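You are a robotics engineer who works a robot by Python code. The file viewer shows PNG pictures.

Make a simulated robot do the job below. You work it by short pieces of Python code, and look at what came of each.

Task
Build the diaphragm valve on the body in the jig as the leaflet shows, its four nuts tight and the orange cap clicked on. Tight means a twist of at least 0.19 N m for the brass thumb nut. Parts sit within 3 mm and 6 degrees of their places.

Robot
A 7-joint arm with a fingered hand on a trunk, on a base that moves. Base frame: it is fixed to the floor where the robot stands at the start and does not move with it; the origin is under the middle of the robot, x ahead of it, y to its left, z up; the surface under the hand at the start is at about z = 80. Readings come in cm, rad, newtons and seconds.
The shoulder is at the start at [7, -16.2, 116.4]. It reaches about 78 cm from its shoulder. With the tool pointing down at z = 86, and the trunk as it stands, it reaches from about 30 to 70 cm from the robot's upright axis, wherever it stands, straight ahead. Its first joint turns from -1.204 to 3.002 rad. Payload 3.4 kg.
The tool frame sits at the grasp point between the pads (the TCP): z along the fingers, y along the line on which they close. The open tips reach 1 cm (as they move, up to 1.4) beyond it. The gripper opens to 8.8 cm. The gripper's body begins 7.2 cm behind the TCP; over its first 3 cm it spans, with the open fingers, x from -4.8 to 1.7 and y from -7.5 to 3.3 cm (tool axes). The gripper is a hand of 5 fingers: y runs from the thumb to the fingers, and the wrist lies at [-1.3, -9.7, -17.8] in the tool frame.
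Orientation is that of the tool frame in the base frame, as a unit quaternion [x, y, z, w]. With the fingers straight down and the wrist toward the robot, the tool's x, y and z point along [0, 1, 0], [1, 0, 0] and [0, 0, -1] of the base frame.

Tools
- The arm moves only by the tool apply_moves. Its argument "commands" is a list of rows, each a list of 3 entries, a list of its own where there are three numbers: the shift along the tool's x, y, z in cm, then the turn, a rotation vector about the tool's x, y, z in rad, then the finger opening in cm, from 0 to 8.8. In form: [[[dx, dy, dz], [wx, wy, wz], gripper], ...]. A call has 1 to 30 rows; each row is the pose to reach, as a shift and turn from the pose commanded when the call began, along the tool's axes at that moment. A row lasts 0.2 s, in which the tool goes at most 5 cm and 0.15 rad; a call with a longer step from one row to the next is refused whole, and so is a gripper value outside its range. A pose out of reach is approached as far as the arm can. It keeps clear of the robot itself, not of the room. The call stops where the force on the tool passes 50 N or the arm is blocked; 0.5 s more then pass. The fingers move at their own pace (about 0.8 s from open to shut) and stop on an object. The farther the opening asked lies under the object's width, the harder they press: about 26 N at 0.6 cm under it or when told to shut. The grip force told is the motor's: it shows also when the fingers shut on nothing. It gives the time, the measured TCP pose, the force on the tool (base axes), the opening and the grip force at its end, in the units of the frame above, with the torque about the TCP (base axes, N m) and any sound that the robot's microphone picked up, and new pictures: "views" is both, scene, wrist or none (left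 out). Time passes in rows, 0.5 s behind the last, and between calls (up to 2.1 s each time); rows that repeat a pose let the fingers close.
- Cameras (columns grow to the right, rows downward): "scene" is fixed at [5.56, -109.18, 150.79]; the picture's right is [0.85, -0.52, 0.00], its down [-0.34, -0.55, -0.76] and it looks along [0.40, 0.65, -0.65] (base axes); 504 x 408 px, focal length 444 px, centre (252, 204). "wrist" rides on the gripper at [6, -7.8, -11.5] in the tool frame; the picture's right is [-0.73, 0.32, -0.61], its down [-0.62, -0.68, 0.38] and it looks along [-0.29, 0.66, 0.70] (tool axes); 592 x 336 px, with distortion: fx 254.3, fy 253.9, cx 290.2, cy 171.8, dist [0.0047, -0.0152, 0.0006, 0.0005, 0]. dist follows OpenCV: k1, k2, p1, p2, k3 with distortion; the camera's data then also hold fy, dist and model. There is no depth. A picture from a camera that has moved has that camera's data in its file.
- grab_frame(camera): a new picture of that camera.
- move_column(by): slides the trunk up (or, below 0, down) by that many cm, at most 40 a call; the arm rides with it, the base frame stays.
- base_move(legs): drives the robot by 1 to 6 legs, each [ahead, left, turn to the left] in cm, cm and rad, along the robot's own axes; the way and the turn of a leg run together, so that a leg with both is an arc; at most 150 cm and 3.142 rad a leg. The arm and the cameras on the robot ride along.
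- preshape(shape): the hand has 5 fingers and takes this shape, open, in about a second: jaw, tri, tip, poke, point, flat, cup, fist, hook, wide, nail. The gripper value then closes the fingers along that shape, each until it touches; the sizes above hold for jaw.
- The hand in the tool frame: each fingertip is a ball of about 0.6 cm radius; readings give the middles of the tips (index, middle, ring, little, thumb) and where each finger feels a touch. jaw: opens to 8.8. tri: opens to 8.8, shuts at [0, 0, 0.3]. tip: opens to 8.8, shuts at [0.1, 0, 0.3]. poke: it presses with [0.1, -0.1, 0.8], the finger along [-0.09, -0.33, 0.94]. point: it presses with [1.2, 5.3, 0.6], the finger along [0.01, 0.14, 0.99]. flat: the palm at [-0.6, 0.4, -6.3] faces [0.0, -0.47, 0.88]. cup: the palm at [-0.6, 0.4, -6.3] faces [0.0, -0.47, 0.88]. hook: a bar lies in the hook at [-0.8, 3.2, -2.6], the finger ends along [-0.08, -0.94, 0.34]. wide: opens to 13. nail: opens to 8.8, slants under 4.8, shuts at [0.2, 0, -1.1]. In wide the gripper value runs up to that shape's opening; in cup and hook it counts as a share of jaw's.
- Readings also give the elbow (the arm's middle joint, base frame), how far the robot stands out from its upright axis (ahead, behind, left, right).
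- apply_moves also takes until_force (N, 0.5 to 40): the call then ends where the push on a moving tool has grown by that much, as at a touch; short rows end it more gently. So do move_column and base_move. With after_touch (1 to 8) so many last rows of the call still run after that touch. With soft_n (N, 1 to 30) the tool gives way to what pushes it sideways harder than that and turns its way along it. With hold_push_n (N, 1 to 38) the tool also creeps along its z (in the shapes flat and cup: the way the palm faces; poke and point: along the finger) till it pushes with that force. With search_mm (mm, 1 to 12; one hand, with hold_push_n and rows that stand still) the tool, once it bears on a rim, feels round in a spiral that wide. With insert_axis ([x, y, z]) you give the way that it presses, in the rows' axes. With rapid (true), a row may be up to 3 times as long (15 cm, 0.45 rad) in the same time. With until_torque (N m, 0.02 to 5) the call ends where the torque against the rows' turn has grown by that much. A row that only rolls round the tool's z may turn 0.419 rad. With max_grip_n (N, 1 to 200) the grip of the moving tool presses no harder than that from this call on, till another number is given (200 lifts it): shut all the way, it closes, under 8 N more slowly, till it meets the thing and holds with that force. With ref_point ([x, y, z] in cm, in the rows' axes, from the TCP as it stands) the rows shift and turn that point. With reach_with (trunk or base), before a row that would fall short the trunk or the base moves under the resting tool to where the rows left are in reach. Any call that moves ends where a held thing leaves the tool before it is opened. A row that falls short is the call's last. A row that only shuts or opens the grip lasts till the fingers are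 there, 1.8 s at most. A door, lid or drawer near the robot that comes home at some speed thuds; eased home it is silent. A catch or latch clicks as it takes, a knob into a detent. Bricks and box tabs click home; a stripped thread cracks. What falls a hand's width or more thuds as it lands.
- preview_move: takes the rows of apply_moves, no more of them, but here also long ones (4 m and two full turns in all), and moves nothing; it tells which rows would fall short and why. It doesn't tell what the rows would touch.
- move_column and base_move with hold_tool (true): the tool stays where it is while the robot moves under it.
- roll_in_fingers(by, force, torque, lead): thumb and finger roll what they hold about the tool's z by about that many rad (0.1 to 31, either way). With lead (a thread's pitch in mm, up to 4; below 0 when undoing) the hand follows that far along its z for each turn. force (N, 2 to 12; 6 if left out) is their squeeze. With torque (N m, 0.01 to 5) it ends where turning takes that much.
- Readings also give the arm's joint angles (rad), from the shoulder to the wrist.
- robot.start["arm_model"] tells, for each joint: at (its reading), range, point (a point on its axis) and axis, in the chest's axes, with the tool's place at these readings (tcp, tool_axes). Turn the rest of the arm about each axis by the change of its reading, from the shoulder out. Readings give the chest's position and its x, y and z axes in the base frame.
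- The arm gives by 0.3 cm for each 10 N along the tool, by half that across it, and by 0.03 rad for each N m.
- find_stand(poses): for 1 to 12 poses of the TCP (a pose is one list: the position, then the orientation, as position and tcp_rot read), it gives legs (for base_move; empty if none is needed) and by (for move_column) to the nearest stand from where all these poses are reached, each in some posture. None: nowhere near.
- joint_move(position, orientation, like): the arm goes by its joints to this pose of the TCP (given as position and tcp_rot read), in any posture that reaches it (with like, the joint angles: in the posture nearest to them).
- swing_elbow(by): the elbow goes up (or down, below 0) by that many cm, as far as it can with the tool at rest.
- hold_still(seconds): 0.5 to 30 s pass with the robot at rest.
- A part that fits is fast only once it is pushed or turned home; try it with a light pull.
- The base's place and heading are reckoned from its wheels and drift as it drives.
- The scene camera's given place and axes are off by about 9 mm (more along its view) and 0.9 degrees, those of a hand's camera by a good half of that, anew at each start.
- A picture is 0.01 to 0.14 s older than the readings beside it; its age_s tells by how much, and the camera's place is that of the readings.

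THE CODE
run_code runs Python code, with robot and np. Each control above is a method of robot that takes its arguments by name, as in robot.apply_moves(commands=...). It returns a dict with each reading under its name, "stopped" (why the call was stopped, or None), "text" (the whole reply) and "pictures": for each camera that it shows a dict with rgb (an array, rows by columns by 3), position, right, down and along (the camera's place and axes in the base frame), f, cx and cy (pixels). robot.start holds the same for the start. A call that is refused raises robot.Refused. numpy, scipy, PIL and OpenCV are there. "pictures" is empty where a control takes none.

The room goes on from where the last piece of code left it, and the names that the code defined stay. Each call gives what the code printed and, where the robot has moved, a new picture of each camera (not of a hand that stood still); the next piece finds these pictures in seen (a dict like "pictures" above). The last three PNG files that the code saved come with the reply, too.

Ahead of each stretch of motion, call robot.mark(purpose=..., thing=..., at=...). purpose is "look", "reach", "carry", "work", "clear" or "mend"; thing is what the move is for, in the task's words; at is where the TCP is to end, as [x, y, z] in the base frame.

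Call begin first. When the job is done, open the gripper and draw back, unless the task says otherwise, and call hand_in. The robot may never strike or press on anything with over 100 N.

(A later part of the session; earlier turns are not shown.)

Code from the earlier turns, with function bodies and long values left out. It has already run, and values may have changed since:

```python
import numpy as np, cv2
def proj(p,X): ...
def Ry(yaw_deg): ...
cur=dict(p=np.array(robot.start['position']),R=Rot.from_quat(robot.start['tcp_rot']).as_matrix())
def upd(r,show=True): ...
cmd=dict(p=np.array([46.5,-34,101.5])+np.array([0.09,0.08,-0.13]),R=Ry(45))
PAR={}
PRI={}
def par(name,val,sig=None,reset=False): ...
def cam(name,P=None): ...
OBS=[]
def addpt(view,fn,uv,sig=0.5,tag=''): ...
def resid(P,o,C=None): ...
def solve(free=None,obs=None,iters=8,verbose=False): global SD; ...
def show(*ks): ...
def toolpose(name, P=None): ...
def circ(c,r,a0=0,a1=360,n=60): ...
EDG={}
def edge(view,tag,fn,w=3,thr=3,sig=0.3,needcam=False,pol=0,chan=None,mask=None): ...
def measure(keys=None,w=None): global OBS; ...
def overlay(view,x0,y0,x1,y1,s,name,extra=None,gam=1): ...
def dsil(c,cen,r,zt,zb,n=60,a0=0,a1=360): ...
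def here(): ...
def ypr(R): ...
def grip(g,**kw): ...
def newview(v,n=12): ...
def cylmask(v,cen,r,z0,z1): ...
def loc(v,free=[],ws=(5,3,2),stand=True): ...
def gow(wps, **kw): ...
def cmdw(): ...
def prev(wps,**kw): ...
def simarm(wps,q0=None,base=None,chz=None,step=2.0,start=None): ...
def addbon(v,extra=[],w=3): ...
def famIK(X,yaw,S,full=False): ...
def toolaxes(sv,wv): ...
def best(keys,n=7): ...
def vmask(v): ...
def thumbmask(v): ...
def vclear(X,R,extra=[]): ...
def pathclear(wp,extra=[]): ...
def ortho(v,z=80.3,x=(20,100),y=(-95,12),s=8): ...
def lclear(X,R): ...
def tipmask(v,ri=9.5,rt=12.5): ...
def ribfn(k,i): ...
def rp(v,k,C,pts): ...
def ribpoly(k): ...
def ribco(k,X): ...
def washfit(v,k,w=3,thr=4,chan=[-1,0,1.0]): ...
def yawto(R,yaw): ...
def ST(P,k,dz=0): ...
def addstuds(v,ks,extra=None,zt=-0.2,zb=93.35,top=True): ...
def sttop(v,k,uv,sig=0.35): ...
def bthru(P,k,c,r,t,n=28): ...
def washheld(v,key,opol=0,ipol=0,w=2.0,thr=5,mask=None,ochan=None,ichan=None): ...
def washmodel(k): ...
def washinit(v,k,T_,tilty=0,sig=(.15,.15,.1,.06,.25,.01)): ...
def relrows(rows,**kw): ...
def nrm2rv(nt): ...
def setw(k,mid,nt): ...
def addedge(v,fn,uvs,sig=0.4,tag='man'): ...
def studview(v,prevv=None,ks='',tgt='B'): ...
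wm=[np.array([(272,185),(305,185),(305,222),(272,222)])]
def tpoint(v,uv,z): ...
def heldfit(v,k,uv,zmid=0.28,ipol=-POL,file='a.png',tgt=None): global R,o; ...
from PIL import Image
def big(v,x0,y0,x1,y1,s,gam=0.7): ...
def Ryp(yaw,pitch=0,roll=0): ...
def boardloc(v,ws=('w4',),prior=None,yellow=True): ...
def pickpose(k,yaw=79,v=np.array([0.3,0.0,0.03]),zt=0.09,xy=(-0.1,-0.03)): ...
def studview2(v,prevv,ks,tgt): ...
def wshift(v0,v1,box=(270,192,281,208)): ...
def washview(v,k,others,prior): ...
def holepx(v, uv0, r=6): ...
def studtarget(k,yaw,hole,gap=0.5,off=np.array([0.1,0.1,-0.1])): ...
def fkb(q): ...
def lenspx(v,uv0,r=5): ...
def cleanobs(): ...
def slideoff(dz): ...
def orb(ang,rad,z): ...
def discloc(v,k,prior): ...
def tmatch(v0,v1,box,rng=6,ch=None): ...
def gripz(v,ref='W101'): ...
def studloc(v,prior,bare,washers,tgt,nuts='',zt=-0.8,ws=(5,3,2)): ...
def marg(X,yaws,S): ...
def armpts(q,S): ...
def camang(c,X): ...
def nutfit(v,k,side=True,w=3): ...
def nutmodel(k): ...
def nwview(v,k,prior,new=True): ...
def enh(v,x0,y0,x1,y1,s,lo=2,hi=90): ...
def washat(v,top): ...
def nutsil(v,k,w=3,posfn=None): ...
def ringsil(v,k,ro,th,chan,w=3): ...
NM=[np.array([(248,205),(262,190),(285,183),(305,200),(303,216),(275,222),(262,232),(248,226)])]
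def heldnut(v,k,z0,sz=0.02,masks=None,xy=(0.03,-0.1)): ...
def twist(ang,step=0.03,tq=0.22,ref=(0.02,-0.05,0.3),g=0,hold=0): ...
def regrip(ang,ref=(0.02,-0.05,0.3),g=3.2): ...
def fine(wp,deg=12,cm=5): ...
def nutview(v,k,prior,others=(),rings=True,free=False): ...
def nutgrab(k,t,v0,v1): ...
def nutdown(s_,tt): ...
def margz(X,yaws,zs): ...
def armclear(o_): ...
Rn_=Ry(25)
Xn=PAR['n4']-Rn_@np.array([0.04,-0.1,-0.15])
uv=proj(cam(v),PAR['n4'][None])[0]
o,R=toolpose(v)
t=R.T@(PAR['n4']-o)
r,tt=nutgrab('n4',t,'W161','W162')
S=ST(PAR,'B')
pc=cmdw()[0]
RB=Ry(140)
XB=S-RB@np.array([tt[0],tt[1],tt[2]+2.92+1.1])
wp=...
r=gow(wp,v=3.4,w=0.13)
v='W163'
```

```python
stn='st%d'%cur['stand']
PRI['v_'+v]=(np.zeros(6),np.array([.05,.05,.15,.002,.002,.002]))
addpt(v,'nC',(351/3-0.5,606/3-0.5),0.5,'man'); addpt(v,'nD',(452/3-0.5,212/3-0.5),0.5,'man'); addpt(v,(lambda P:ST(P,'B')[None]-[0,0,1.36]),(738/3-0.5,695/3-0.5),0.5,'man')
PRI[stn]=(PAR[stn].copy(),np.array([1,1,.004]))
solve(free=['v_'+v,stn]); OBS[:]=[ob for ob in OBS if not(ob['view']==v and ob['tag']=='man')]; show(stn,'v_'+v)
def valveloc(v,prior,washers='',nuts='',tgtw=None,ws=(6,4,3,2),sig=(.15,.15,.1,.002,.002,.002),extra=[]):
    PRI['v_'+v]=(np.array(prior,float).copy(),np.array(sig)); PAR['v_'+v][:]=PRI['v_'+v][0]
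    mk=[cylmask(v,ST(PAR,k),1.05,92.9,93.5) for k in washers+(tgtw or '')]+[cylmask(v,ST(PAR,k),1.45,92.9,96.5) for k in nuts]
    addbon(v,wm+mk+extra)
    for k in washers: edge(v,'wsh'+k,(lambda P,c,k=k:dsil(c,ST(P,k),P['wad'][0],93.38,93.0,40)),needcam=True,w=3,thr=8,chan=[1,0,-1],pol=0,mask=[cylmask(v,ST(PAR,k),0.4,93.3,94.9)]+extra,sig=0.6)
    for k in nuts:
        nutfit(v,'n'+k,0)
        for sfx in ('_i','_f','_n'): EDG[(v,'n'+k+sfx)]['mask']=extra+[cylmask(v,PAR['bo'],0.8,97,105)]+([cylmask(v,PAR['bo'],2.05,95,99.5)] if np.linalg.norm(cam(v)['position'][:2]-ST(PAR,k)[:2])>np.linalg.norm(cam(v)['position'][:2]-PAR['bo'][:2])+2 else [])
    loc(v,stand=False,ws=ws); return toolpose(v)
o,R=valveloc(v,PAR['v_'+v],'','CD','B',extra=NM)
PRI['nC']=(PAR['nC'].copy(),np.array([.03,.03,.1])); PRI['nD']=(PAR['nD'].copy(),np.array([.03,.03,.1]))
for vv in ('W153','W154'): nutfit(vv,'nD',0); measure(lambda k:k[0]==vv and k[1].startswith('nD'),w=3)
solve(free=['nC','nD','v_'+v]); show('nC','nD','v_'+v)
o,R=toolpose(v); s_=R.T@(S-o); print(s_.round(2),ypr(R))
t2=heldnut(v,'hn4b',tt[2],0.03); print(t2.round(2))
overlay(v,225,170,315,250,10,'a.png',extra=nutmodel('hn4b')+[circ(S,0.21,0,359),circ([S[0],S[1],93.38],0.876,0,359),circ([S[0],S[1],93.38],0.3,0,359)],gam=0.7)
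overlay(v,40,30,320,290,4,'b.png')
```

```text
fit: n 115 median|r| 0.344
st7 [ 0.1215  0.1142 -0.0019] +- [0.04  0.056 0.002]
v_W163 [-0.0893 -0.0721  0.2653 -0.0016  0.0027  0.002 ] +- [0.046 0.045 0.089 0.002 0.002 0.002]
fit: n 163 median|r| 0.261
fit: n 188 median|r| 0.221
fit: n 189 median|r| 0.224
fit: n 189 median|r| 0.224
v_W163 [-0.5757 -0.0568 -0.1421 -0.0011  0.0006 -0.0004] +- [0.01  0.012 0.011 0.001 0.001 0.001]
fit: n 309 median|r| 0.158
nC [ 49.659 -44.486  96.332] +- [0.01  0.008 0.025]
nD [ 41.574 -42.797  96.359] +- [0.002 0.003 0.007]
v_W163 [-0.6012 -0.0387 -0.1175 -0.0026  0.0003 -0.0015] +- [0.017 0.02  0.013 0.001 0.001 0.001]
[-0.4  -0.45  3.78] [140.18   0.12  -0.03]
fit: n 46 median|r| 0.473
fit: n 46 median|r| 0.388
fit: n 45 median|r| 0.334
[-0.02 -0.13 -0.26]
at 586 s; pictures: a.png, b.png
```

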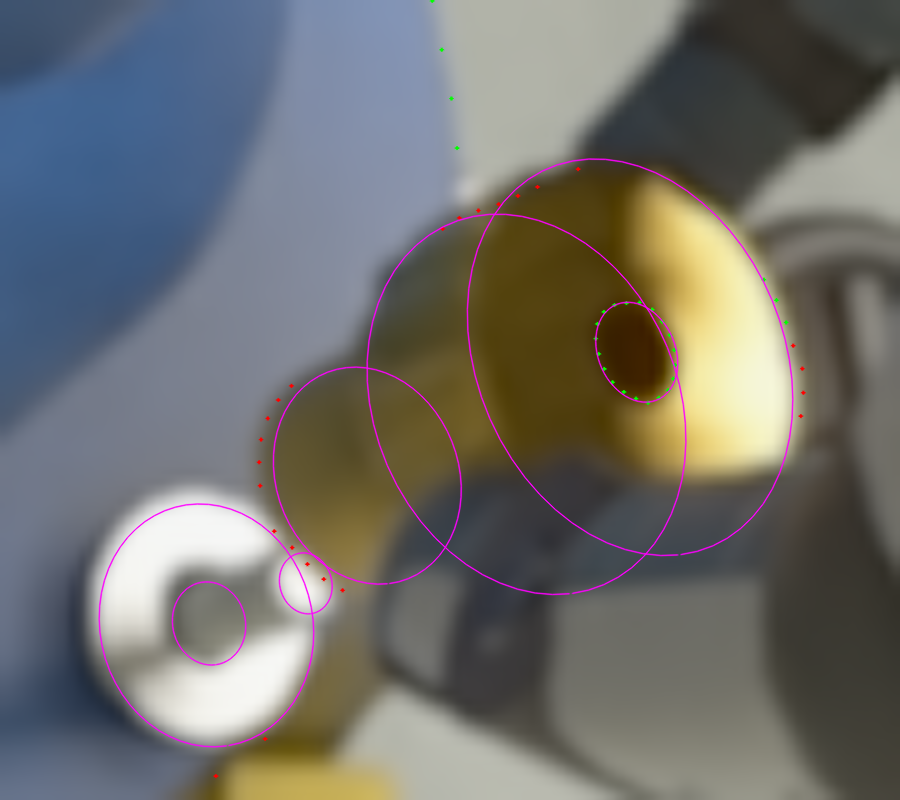

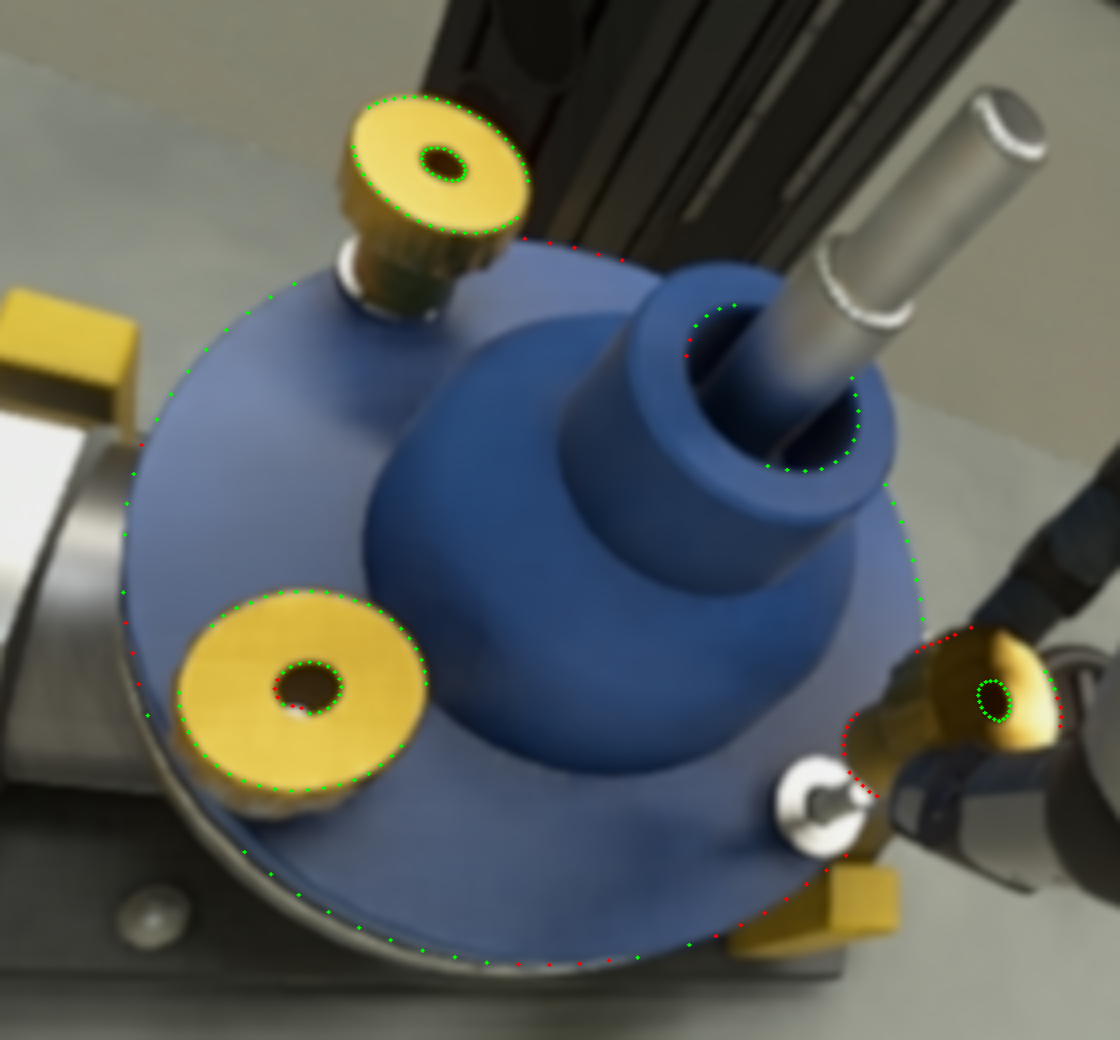

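```python
import inspect,time
print(here(), cmdw(), cur)
print(S, s_, tt)
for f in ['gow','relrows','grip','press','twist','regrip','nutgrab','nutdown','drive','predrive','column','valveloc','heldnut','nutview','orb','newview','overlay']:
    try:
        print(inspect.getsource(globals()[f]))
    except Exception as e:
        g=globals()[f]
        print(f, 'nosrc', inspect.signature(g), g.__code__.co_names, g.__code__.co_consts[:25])
```

```text
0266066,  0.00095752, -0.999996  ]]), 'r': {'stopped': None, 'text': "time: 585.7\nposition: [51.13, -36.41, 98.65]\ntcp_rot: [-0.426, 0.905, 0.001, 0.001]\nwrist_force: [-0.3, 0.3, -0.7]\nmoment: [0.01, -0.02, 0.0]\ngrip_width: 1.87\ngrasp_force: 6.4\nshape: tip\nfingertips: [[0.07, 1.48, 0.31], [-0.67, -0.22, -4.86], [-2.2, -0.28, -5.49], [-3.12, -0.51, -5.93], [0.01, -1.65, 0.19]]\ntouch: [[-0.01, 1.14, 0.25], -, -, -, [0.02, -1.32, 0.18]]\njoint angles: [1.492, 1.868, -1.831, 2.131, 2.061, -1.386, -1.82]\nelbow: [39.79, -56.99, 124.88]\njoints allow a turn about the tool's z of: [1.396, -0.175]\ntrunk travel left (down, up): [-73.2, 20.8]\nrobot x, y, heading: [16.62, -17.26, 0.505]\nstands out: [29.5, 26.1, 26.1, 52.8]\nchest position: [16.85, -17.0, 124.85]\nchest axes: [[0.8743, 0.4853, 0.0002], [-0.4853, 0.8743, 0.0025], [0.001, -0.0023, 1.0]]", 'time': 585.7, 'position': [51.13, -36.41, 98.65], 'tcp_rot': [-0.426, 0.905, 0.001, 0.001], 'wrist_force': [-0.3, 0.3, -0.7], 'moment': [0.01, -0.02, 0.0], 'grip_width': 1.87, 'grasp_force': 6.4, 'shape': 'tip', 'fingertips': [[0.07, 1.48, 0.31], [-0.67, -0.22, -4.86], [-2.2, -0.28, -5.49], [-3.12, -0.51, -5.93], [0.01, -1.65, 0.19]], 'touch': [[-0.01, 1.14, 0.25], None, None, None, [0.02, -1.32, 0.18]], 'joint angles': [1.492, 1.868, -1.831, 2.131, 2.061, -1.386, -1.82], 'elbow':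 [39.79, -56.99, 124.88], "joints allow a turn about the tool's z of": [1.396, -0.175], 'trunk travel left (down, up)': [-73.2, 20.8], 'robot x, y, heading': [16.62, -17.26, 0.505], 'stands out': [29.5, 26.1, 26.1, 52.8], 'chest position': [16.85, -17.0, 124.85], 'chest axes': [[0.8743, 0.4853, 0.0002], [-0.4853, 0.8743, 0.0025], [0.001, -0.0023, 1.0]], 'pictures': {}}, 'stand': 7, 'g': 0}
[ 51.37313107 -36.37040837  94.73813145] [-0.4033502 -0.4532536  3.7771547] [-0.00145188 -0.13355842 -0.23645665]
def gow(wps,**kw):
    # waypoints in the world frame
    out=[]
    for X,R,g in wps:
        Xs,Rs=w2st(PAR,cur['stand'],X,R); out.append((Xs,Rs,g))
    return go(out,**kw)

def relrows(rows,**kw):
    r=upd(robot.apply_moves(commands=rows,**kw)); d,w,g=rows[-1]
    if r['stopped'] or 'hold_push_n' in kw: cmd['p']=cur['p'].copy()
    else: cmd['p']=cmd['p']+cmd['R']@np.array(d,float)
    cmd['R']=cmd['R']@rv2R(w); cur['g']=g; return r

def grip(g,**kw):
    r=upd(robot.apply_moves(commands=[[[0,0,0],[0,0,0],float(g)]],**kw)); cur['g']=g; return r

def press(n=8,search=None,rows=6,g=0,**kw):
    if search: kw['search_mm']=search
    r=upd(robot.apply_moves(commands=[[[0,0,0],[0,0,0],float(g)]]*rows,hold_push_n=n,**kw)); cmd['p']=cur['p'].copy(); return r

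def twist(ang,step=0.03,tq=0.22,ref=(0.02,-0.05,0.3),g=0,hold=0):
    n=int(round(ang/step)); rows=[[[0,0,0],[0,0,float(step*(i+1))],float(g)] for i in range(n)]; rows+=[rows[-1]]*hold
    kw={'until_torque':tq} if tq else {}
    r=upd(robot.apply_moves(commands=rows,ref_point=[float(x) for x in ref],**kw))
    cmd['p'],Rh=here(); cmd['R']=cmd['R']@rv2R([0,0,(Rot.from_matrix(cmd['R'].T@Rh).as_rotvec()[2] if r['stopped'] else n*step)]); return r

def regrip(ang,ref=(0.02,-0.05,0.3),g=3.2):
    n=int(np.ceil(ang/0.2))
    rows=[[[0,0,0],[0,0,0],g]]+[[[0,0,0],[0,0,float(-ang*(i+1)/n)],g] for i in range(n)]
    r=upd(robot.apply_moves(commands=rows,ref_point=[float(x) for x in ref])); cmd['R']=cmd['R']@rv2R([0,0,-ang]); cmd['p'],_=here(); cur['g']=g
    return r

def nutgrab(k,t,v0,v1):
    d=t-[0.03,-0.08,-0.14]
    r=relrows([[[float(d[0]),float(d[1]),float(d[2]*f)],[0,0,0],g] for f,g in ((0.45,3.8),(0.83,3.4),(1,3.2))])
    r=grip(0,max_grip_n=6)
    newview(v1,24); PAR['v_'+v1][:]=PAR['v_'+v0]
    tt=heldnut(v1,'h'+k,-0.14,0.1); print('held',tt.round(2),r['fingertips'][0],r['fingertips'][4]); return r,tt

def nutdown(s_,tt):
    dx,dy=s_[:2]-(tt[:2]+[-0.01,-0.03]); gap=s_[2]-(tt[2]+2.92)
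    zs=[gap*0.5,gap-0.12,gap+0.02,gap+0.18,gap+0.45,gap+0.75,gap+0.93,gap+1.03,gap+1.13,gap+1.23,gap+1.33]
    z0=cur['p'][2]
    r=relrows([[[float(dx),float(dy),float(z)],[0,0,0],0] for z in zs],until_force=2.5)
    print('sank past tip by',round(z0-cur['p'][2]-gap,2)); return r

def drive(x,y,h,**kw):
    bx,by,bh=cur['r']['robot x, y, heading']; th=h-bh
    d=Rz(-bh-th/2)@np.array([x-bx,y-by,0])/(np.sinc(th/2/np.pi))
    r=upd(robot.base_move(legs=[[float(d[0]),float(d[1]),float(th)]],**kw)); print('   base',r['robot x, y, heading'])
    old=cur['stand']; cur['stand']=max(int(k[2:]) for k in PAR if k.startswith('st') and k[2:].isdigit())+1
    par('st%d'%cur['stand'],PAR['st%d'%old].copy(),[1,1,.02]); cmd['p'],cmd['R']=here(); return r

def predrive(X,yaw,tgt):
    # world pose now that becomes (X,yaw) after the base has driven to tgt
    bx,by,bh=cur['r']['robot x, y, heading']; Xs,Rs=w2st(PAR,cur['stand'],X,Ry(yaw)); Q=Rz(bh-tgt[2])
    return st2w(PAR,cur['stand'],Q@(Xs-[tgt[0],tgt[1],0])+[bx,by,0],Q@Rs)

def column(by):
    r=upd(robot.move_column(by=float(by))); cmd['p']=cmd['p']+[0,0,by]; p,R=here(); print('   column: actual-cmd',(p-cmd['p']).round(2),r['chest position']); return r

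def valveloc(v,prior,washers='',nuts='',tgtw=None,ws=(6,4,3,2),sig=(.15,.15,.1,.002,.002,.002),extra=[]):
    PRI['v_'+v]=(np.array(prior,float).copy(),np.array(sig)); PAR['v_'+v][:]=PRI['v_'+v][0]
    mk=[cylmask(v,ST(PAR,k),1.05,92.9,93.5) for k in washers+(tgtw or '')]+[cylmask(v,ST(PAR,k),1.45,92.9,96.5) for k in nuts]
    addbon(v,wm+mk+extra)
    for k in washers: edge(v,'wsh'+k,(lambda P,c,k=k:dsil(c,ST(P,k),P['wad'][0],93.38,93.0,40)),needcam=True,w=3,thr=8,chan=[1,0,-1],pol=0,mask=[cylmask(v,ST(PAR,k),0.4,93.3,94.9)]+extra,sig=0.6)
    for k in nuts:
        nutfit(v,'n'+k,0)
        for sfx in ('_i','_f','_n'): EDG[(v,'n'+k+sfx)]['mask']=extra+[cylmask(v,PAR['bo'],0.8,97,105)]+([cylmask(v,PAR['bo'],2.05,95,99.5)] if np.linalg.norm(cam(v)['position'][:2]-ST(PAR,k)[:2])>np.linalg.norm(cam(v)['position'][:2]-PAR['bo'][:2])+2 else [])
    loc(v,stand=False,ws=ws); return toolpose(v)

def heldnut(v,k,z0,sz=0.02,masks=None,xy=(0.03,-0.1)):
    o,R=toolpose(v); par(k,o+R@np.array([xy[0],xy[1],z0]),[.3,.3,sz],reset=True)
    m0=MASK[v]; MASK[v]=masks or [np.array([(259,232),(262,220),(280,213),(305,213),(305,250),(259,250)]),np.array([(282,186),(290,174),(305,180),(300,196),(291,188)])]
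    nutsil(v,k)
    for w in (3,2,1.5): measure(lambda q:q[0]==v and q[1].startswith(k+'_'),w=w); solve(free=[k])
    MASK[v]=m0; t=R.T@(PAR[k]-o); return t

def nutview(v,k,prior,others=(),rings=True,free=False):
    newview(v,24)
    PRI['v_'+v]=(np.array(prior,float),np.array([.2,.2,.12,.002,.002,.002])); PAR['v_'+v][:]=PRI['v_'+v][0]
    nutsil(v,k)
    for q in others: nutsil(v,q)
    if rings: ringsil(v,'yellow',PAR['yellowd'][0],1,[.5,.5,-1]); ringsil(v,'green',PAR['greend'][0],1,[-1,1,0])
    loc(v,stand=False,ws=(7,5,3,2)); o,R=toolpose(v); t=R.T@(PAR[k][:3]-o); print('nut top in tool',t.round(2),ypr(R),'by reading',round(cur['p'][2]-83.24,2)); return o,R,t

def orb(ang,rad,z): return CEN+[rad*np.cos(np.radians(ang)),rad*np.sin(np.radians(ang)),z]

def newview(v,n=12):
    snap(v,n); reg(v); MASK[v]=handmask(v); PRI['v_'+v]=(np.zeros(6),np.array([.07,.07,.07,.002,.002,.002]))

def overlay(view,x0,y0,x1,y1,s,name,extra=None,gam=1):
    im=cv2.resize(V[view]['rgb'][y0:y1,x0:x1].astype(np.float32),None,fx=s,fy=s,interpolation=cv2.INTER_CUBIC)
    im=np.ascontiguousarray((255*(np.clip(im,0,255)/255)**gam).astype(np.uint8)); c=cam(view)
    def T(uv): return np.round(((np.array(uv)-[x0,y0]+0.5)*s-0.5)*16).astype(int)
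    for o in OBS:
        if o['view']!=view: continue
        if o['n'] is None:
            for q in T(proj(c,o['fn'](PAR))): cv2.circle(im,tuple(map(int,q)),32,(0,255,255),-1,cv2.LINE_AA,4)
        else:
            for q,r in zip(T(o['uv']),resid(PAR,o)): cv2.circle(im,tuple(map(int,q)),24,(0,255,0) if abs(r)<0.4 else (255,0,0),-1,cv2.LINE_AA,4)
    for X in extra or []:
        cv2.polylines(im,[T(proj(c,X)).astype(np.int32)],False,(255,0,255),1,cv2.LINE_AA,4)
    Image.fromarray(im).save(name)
at 586 s; pictures: none, as the robot has not moved
```

```python
robot.mark(purpose='carry',thing='brass thumb nut',at=[51.4,-36.4,96.6])
dx,dy=s_[:2]-(tt[:2]+[-0.01,-0.03])
r=relrows([[[float(dx*0.6),float(dy*0.6),0.3],[0,0,0],0],[[float(dx),float(dy),0.68],[0,0,0],0]],until_force=3)
newview('W164',24)
o,R=valveloc('W164',PAR['v_W163'],'','CD','B',extra=NM)
S=ST(PAR,'B'); s_=R.T@(S-o); print(s_, PAR['v_W164'], ypr(R))
t2=heldnut('W164','hB2',tt[2],0.03,xy=tt[:2]); print(t2)
overlay('W164',230,150,350,260,8,'a.png',extra=[circ(S,0.3)] if False else None,gam=0.7)
```

```text
t 586.6 p [51.6, -36.34, 97.83] ypr [140.31  -0.06  -0.15] F [-0.2, 0.0, -0.5] M [0.02, 0.0, 0.03] g 1.91 5.9 stop None
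    touch : [[0.09, 1.09, 0.32], None, None, None, [0.1, -1.25, 0.2]]
    joints allow a turn about the tool's z of : [1.396, -0.175]
fit: n 184 median|r| 0.17
fit: n 183 median|r| 0.177
fit: n 183 median|r| 0.177
fit: n 183 median|r| 0.177
v_W164 [-0.5959 -0.0435 -0.0044 -0.0025 -0.0006 -0.0002] +- [0.009 0.011 0.011 0.001 0.001 0.001]
[-0.10870131 -0.21400621  3.0835799 ] [-0.59594976 -0.0434747  -0.00444506 -0.00248042 -0.00060626 -0.00020709] [140.14   0.11  -0.06]
fit: n 45 median|r| 0.414
fit: n 46 median|r| 0.472
fit: n 46 median|r| 0.471
[ 0.02492192 -0.14340633 -0.26590224]
at 587 s; pictures: scene, wrist, a.png
```

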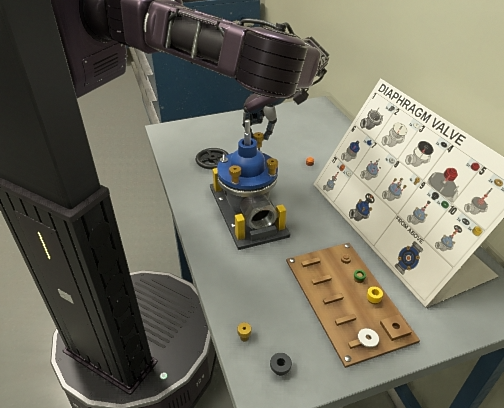

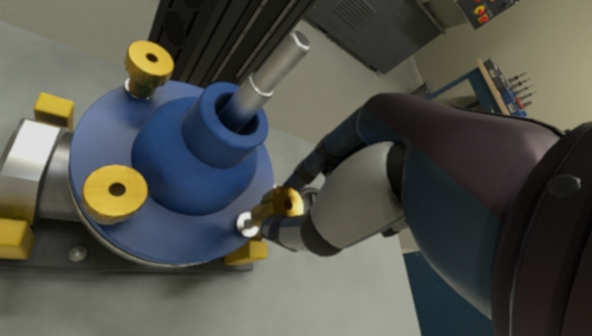

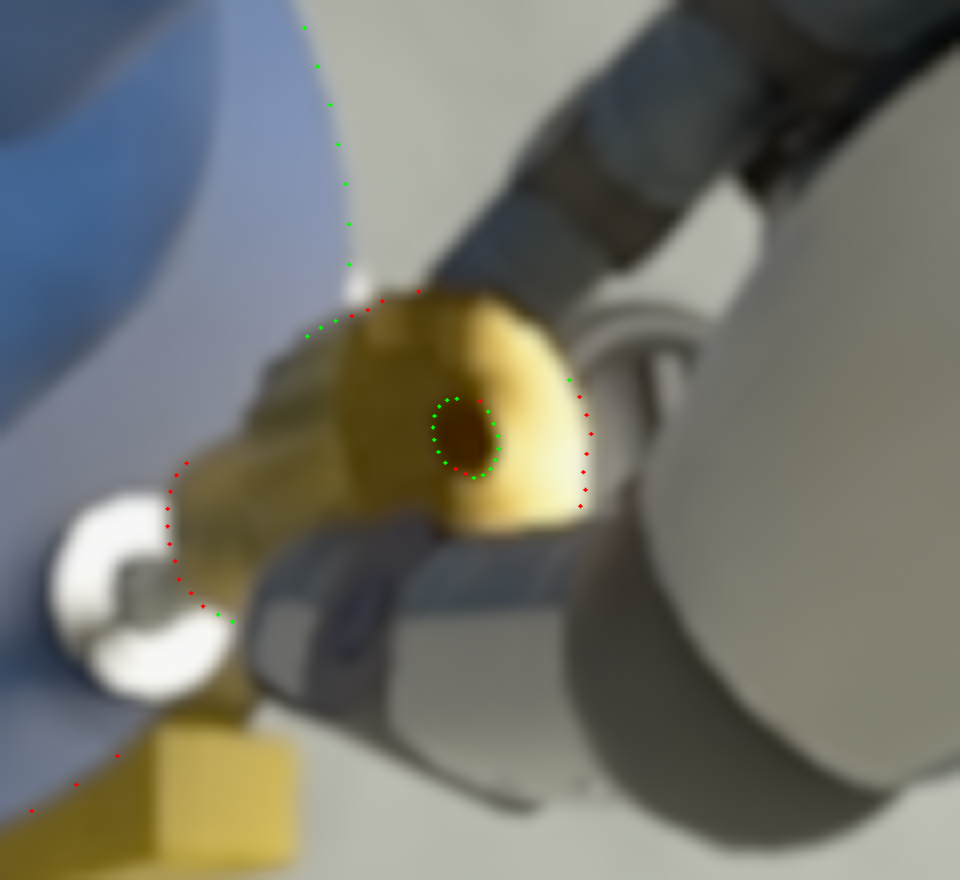

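```python
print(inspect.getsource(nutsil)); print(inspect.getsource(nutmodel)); print(PAR['nd'])
o,R=toolpose('W164')
c=cam('W164')
top=o+R@tt
ex=[circ(top,1.19),circ(top-[0,0,1.05],1.19),circ(top-[0,0,2.92],0.73),circ(S,0.3),circ(S-[0,0,1.36],0.3),circ(S-[0,0,1.36],PAR['wad'][0])] 
overlay('W164',230,175,315,250,12,'a.png',extra=ex,gam=0.7)
print([ (q, np.round(np.mean([resid(PAR,o_) for o_ in OBS if o_['view']=='W164' and o_['name']==q][0]),2)) for q in set(o_['name'] for o_ in OBS if o_['view']=='W164')])
```

```text
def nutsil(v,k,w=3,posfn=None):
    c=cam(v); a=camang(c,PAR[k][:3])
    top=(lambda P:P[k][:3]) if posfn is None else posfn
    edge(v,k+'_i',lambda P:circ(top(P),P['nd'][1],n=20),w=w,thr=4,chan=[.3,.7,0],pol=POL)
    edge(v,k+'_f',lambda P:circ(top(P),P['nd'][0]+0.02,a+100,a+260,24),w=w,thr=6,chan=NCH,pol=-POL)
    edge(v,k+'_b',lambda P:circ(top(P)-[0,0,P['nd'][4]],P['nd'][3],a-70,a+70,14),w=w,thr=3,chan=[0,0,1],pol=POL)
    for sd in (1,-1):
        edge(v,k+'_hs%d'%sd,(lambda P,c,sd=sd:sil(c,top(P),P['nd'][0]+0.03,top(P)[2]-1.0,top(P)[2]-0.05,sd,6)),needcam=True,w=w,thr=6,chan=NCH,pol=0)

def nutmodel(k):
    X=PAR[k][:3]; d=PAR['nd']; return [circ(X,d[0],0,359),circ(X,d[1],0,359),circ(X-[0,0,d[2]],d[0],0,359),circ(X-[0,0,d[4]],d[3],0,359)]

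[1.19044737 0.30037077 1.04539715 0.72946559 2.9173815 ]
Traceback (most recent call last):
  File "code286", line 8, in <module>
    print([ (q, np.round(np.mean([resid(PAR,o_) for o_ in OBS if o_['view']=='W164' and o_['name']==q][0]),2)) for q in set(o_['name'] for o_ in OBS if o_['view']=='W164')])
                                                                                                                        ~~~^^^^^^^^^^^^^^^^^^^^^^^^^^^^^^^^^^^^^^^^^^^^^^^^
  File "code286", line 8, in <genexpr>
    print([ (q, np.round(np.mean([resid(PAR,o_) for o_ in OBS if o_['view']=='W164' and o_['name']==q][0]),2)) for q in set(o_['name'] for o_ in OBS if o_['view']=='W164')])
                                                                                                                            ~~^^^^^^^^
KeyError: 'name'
at 587 s; pictures: a.png
```

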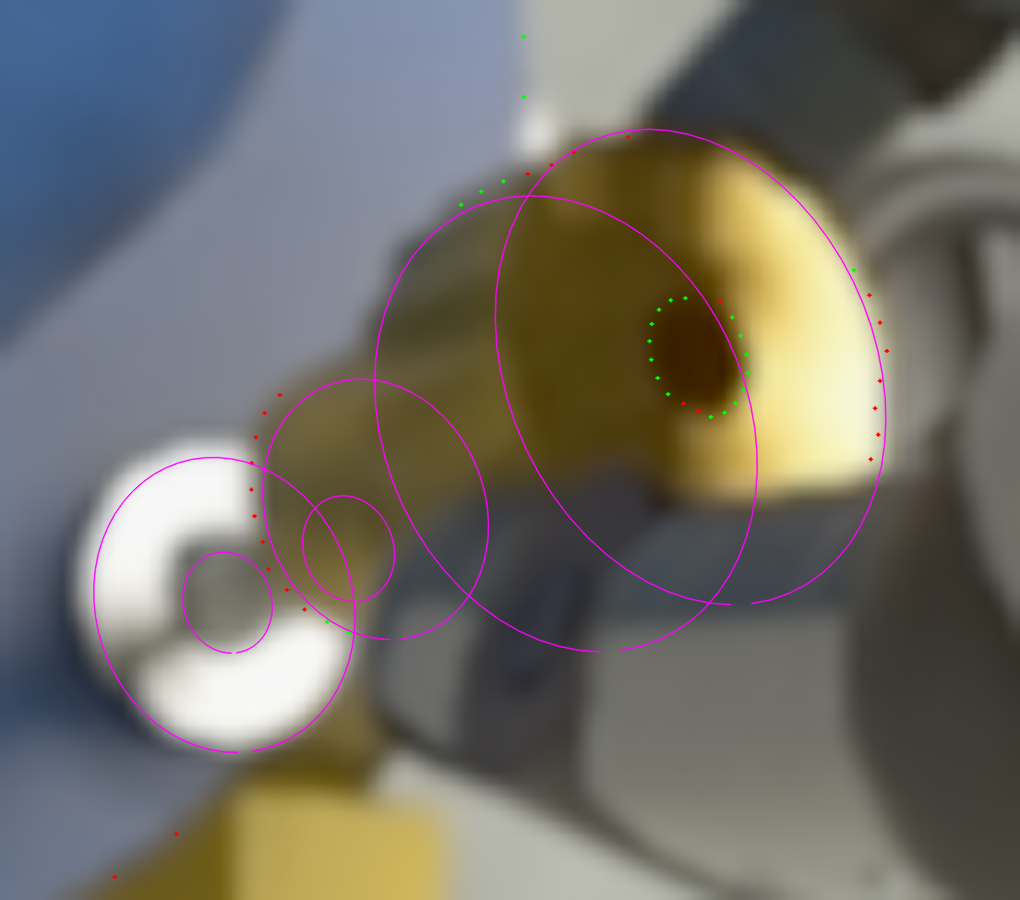

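```python
r=nutdown(s_,tt)
print(r['fingertips'][0],r['fingertips'][4])
newview('W165',12)
big('W165',220,150,340,260,8,0.7).save('a.png') if hasattr(big('W165',220,150,340,260,8,0.7),'save') else Image.fromarray(big('W165',220,150,340,260,8,0.7)).save('a.png')
```

```text
t 589.2 p [51.75, -36.26, 96.51] ypr [140.41  -0.05  -0.15] F [0.0, -0.6, -0.3] M [-0.02, 0.01, 0.03] g 1.86 5.6 stop stopped in row 11: the force on the tool changed by as much as was asked; the commanded pose now lies on the row's line, as far along as the tool got
    touch : [[0.01, 1.13, 0.37], None, None, None, [0.16, -1.3, 0.23]]
    joints allow a turn about the tool's z of : [1.396, -0.349]
    stopped in row 11 : the force on the tool changed by as much as was asked; the commanded pose now lies on the row's line, as far along as the tool got
sank past tip by 0.92
[0.04, 1.31, 0.29] [-0.02, -1.73, 0.4]
at 589 s; pictures: scene, wrist, a.png
```

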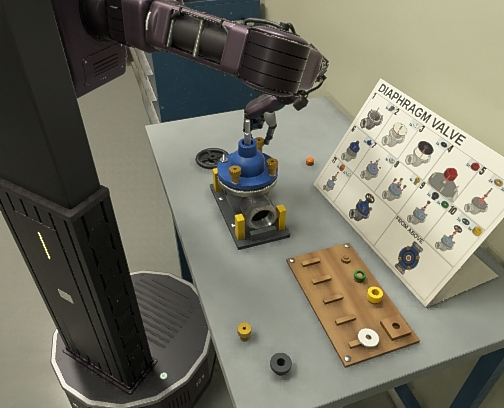

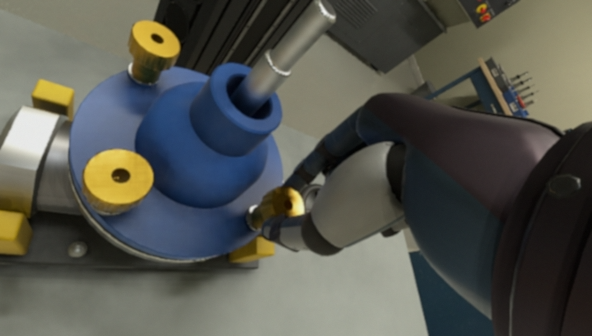

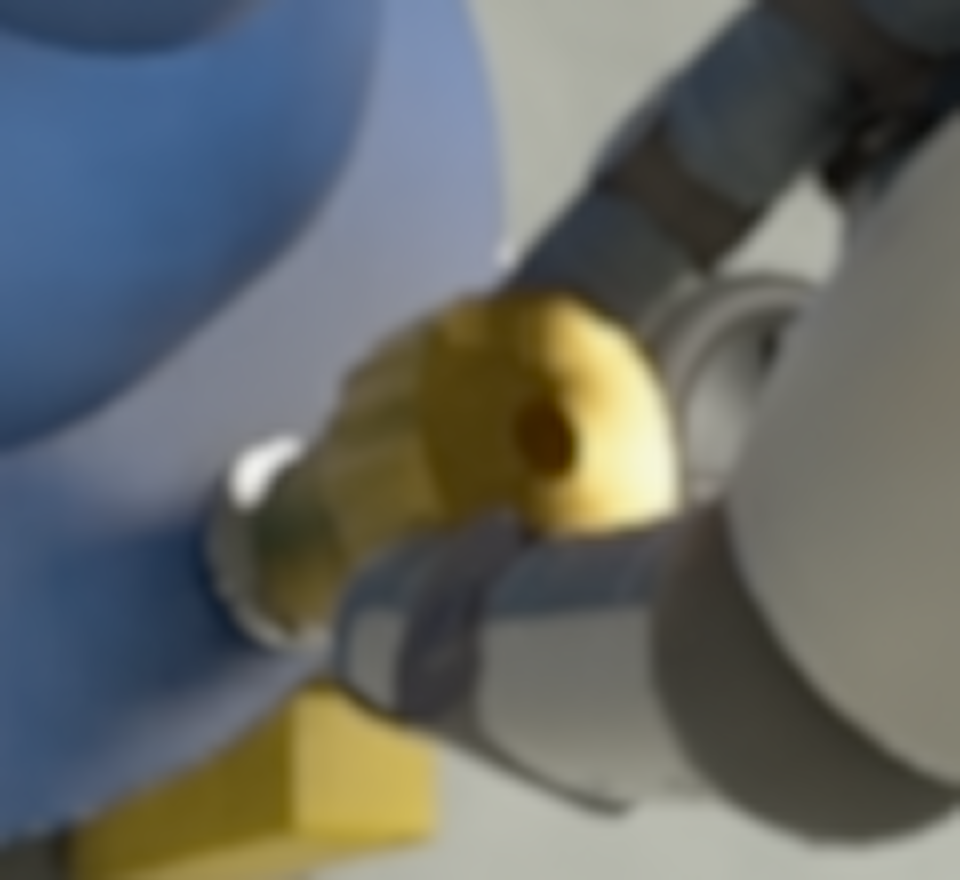

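```python
robot.mark(purpose='work',thing='brass thumb nut',at=[51.75,-36.26,96.2])
r=relrows([[[0,0,0],[0,0,0],0.0]]*3,hold_push_n=2,max_grip_n=12)
r=upd(robot.roll_in_fingers(by=19.5,force=12,lead=1.0)); print(r['text'])
cur['g']=r['grip_width']; cmd['p'],_=here()
newview('W166',24)
```

```text
t 590.1 p [51.78, -36.27, 96.48] ypr [140.41  -0.05  -0.15] F [-0.7, 0.4, 1.2] M [0.03, 0.02, 0.05] g 1.72 11.8 stop None
    mean force : [-0.08, -0.91, 1.02]
    touch : [[0.08, 1.17, 0.22], None, None, None, [0.09, -1.25, 0.13]]
    joints allow a turn about the tool's z of : [1.396, -0.349]
t 643.6 p [51.74, -36.17, 96.18] ypr [140.31  -0.06  -0.15] F [0.3, -0.4, -0.4] M [0.0, 0.01, -0.03] g 2.66 0.0 stop None
    fingers rolled : 19.478
    strokes : 27
time: 643.6
position: [51.74, -36.17, 96.18]
tcp_rot: [-0.425, 0.905, 0.001, 0.001]
wrist_force: [0.3, -0.4, -0.4]
moment: [0.0, 0.01, -0.03]
grip_width: 2.66
grasp_force: 0.0
shape: tip
fingertips: [[0.56, 1.75, 0.38], [-0.65, -0.14, -4.31], [-2.15, -0.35, -4.83], [-3.16, -0.56, -5.44], [-0.47, -1.96, 0.25]]
joint angles: [1.457, 1.819, -1.892, 2.084, 2.044, -1.304, -1.868]
elbow: [41.32, -56.78, 124.35]
trunk travel left (down, up): [-73.4, 20.6]
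robot x, y, heading: [16.62, -17.27, 0.505]
stands out: [29.9, 26.1, 26.1, 53.1]
chest position: [16.84, -17.01, 124.85]
chest axes: [[0.8744, 0.4853, 0.0004], [-0.4853, 0.8744, 0.0025], [0.0009, -0.0024, 1.0]]
fingers rolled: 19.478
strokes: 27
at 644 s; pictures: scene, wrist
```

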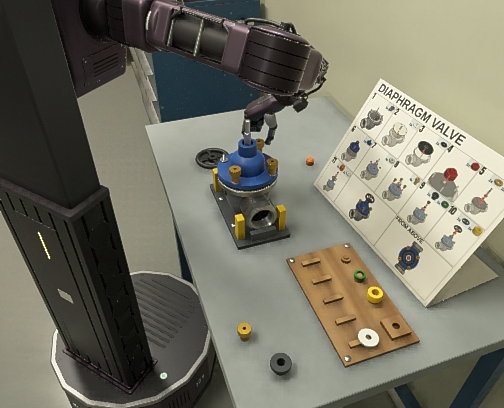

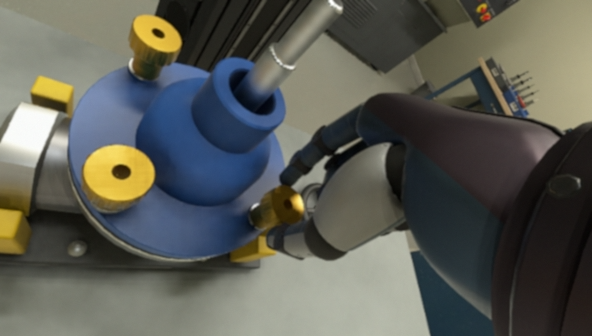

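```python
o,R=valveloc('W166',PAR['v_W164'],'','CD','B',extra=NM)
S=ST(PAR,'B'); s_=R.T@(S-o); print(s_)
t3=heldnut('W166','nB',-0.2,0.15,xy=s_[:2]); print(t3, PAR['nB'], PAR['nC'],PAR['nD'],S)
overlay('W166',230,175,315,250,12,'a.png',extra=nutmodel('nB'),gam=0.7)
print(cur['r']['joint angles'])
```

```text
fit: n 179 median|r| 0.17
fit: n 178 median|r| 0.183
fit: n 178 median|r| 0.184
fit: n 178 median|r| 0.184
v_W166 [-0.4863 -0.0996 -0.0765 -0.003   0.0005  0.0022] +- [0.007 0.009 0.009 0.001 0.001 0.   ]
[ 0.02660849 -0.14883355  1.35105561]
fit: n 48 median|r| 0.283
fit: n 47 median|r| 0.238
fit: n 47 median|r| 0.239
[ 0.12955981 -0.28948229 -0.46017306] [ 51.41076163 -36.53880418  96.54952791] [ 49.65901709 -44.48646942  96.33246418] [ 41.57408532 -42.7965577   96.35915204] [ 51.37313107 -36.37040837  94.73813145]
[1.457, 1.819, -1.892, 2.084, 2.044, -1.304, -1.868]
at 644 s; pictures: a.png
```

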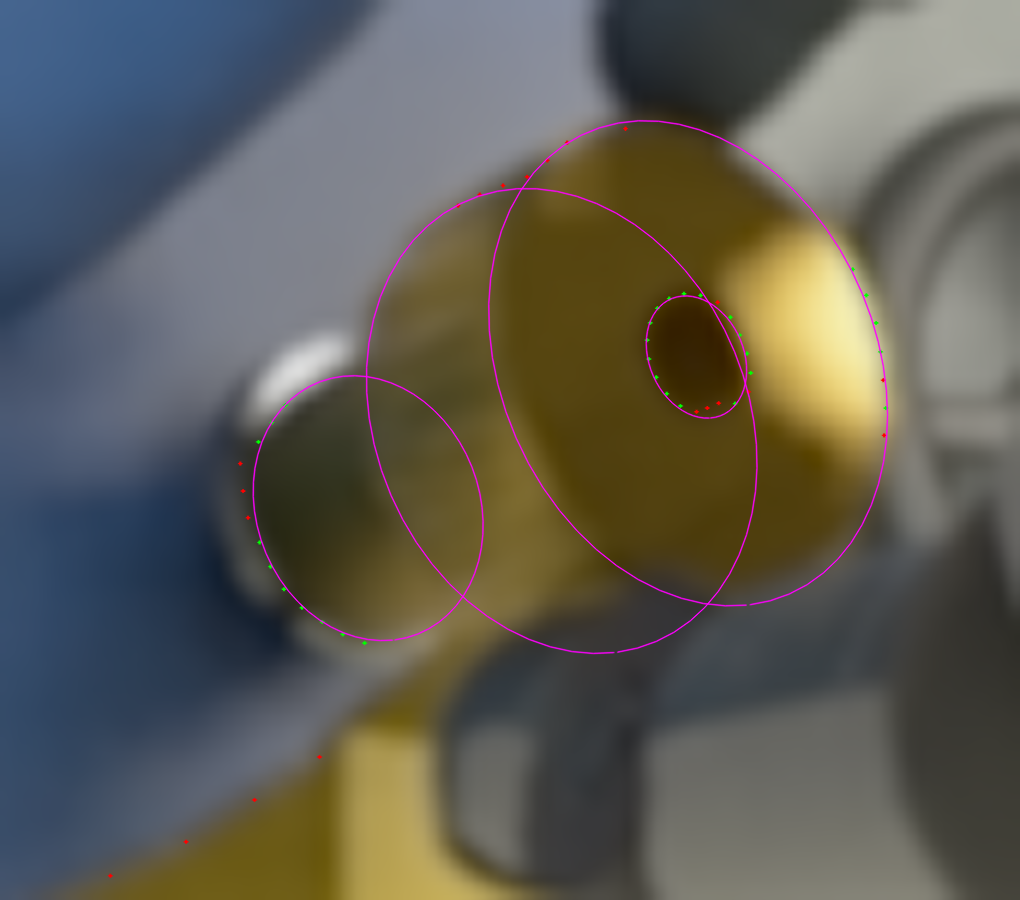

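```python
PAR['nB'][:]=[S[0],S[1],96.34]
r=grip(0,max_grip_n=200)
r=twist(0.85,0.05,0.26,ref=(s_[0],s_[1]+0.05,0.3))
print(r['fingertips'][0],r['fingertips'][4])
```

```text
t 645.0 p [51.8, -36.2, 96.07] ypr [140.41  -0.05  -0.15] F [1.7, -1.3, 0.6] M [-0.02, 0.0, -0.03] g 1.69 17.0 stop None
    mean force : [0.93, -0.75, 0.11]
    touch : [[-0.13, 1.27, 0.29], None, None, None, [0.01, -1.15, 0.25]]
    joints allow a turn about the tool's z of : [1.396, -0.349]
t 648.9 p [51.79, -36.25, 96.13] ypr [91.6  -0.34 -0.  ] F [2.5, -0.7, 0.0] M [-0.01, -0.05, 0.0] g 1.87 17.4 stop None
    touch : [[0.03, 1.21, 0.26], None, None, None, [-0.03, -1.15, 0.27]]
    joints allow a turn about the tool's z of : [0.524, -1.222]
[0.18, 1.43, 0.33] [-0.17, -1.67, 0.24]
at 649 s; pictures: scene, wrist
```

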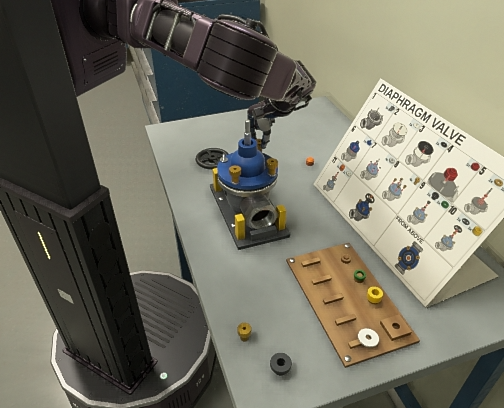

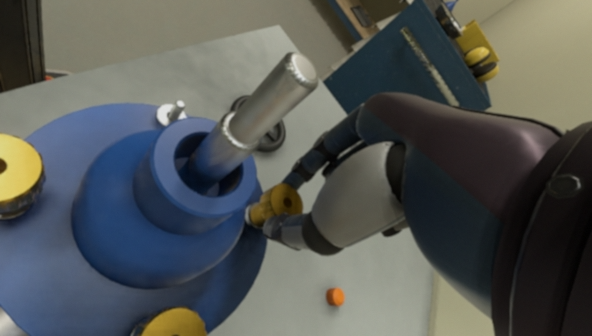

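```python
ref=(s_[0],s_[1]+0.05,0.3)
r=regrip(0.85,ref=ref); r=grip(0)
r=twist(0.85,0.05,0.26,ref=ref)
print(r['fingertips'][0],r['fingertips'][4])
```

```text
t 651.2 p [51.8, -36.27, 96.08] ypr [140.05  -0.16  -0.2 ] F [0.5, 0.4, -0.2] M [0.02, -0.01, 0.02] g 3.3 0.0 stop None
    joints allow a turn about the tool's z of : [1.396, -0.349]
t 652.4 p [51.65, -36.2, 96.09] ypr [139.95  -0.06  -0.15] F [0.7, -0.6, -0.1] M [0.02, 0.02, 0.01] g 1.98 26.1 stop None
    mean force : [-0.28, -0.17, 0.16]
    touch : [[0.05, 1.12, 0.31], None, None, None, [0.02, -1.24, 0.17]]
    joints allow a turn about the tool's z of : [1.396, -0.349]
t 656.4 p [51.69, -36.19, 96.11] ypr [91.49 -0.11 -0.  ] F [-1.6, -1.0, -0.2] M [-0.01, 0.03, 0.02] g 1.72 26.1 stop None
    touch : [[0.0, 1.14, 0.37], None, None, None, [0.0, -1.23, 0.2]]
    joints allow a turn about the tool's z of : [0.524, -1.222]
[-0.04, 1.39, 0.24] [0.04, -1.55, 0.28]
at 656 s; pictures: scene, wrist
```

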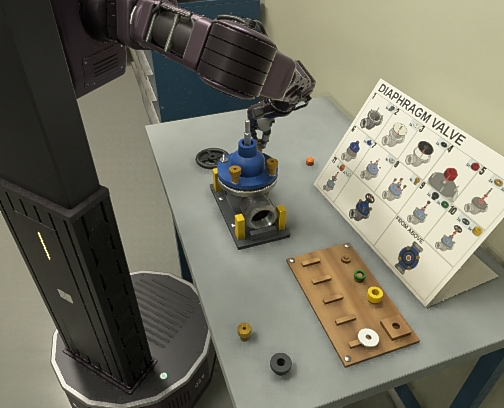

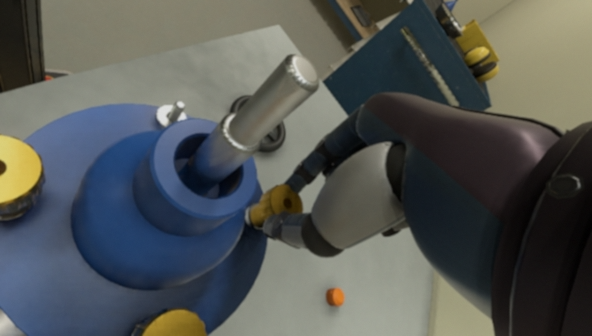

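```python
r=regrip(0.85,ref=ref); r=grip(0)
r=twist(0.85,0.05,0.26,ref=ref)
print(r['fingertips'][0],r['fingertips'][4])
```

```text
t 658.7 p [51.84, -36.22, 96.15] ypr [140.41   0.1   -0.21] F [-0.4, -0.3, 0.7] M [0.01, 0.01, -0.01] g 3.33 0.1 stop None
    joints allow a turn about the tool's z of : [1.396, -0.349]
t 660.2 p [51.87, -36.27, 96.15] ypr [140.16  -0.1   -0.05] F [1.3, -0.8, -0.7] M [0.0, 0.0, 0.02] g 1.66 26.2 stop None
    mean force : [0.17, -0.41, 0.04]
    touch : [[0.03, 1.17, 0.37], None, None, None, [0.03, -1.18, 0.16]]
    joints allow a turn about the tool's z of : [1.396, -0.349]
t 664.0 p [51.74, -36.25, 96.04] ypr [91.6  -0.34 -0.  ] F [0.8, 0.2, 0.1] M [-0.01, 0.0, 0.02] g 1.64 25.7 stop None
    touch : [[-0.02, 1.07, 0.34], None, None, None, [0.03, -1.27, 0.21]]
    joints allow a turn about the tool's z of : [0.524, -1.222]
[0.1, 1.41, 0.27] [0.05, -1.51, 0.24]
at 664 s; pictures: scene, wrist
```

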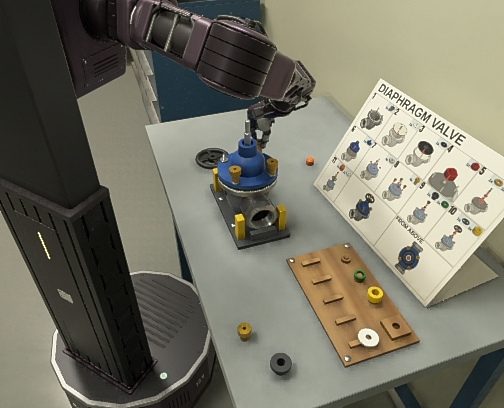

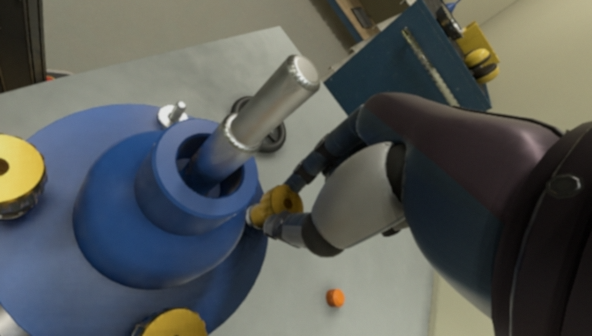

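```python
for i in range(2):
    r=regrip(0.85,ref=ref); r=grip(0)
    r=twist(0.85,0.05,0.26,ref=ref)
    if r['stopped'] or abs(r['moment'][2])>0.06: break
newview('W167',16)
```

```text
t 666.4 p [51.7, -36.15, 96.1] ypr [140.21   0.01   0.26] F [0.1, 1.2, 0.4] M [0.0, -0.01, 0.01] g 3.39 0.1 stop None
    joints allow a turn about the tool's z of : [1.396, -0.349]
t 667.5 p [51.65, -36.15, 96.15] ypr [140.05   0.06   0.15] F [-0.2, 2.2, 0.3] M [0.03, -0.01, 0.0] g 1.75 25.7 stop None
    mean force : [-0.39, 0.46, 0.25]
    touch : [[0.01, 0.91, 0.22], None, None, None, [0.03, -1.28, 0.21]]
    joints allow a turn about the tool's z of : [1.396, -0.349]
t 671.2 p [51.73, -36.17, 96.14] ypr [91.72 -0.23  0.11] F [-0.3, 1.9, 0.5] M [-0.02, 0.0, 0.1] g 1.42 25.9 stop None
    touch : [[0.05, 1.08, 0.25], None, None, None, [0.04, -1.25, 0.23]]
    joints allow a turn about the tool's z of : [0.524, -1.222]
at 671 s; pictures: scene, wrist
```

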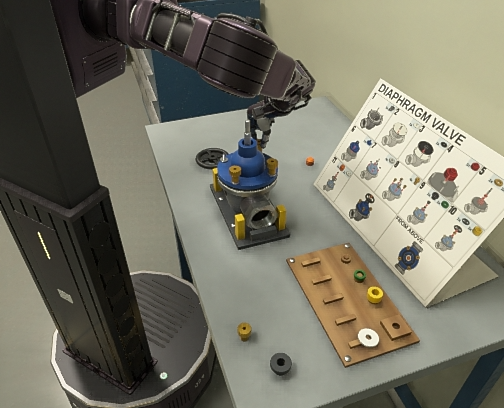

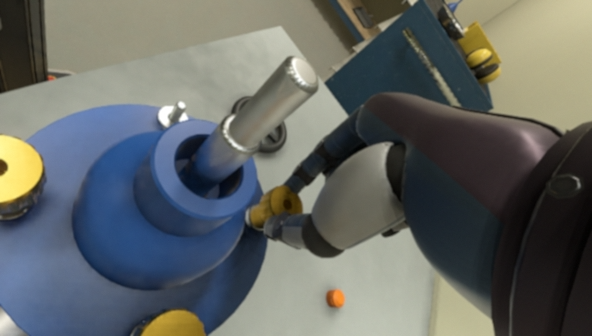

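```python
r=regrip(0.85,ref=ref); r=grip(0)
r=twist(0.85,0.05,0.26,ref=ref)
print(r['fingertips'][0],r['fingertips'][4])
```

```text
t 673.8 p [51.67, -36.24, 96.13] ypr [140.05  -0.16  -0.2 ] F [0.1, 0.1, 0.5] M [-0.02, 0.02, -0.01] g 3.46 0.0 stop None
    joints allow a turn about the tool's z of : [1.396, -0.349]
t 675.2 p [51.7, -36.25, 96.11] ypr [139.9   -0.16  -0.2 ] F [0.3, -0.9, 0.1] M [-0.01, -0.02, 0.06] g 1.89 25.6 stop None
    mean force : [0.22, -0.17, 0.01]
    touch : [[0.02, 1.12, 0.14], None, None, None, [0.04, -1.13, 0.18]]
    joints allow a turn about the tool's z of : [1.396, -0.349]
t 681.0 p [51.71, -36.26, 96.14] ypr [91.95 -0.11 -0.12] F [1.0, -0.7, 0.1] M [0.02, -0.02, 0.27] g 1.67 25.7 stop None
    touch : [[0.06, 1.16, 0.24], None, None, None, [-0.04, -1.15, 0.21]]
    joints allow a turn about the tool's z of : [0.524, -1.222]
[0.1, 1.39, 0.28] [-0.13, -1.56, 0.18]
at 681 s; pictures: scene, wrist
```

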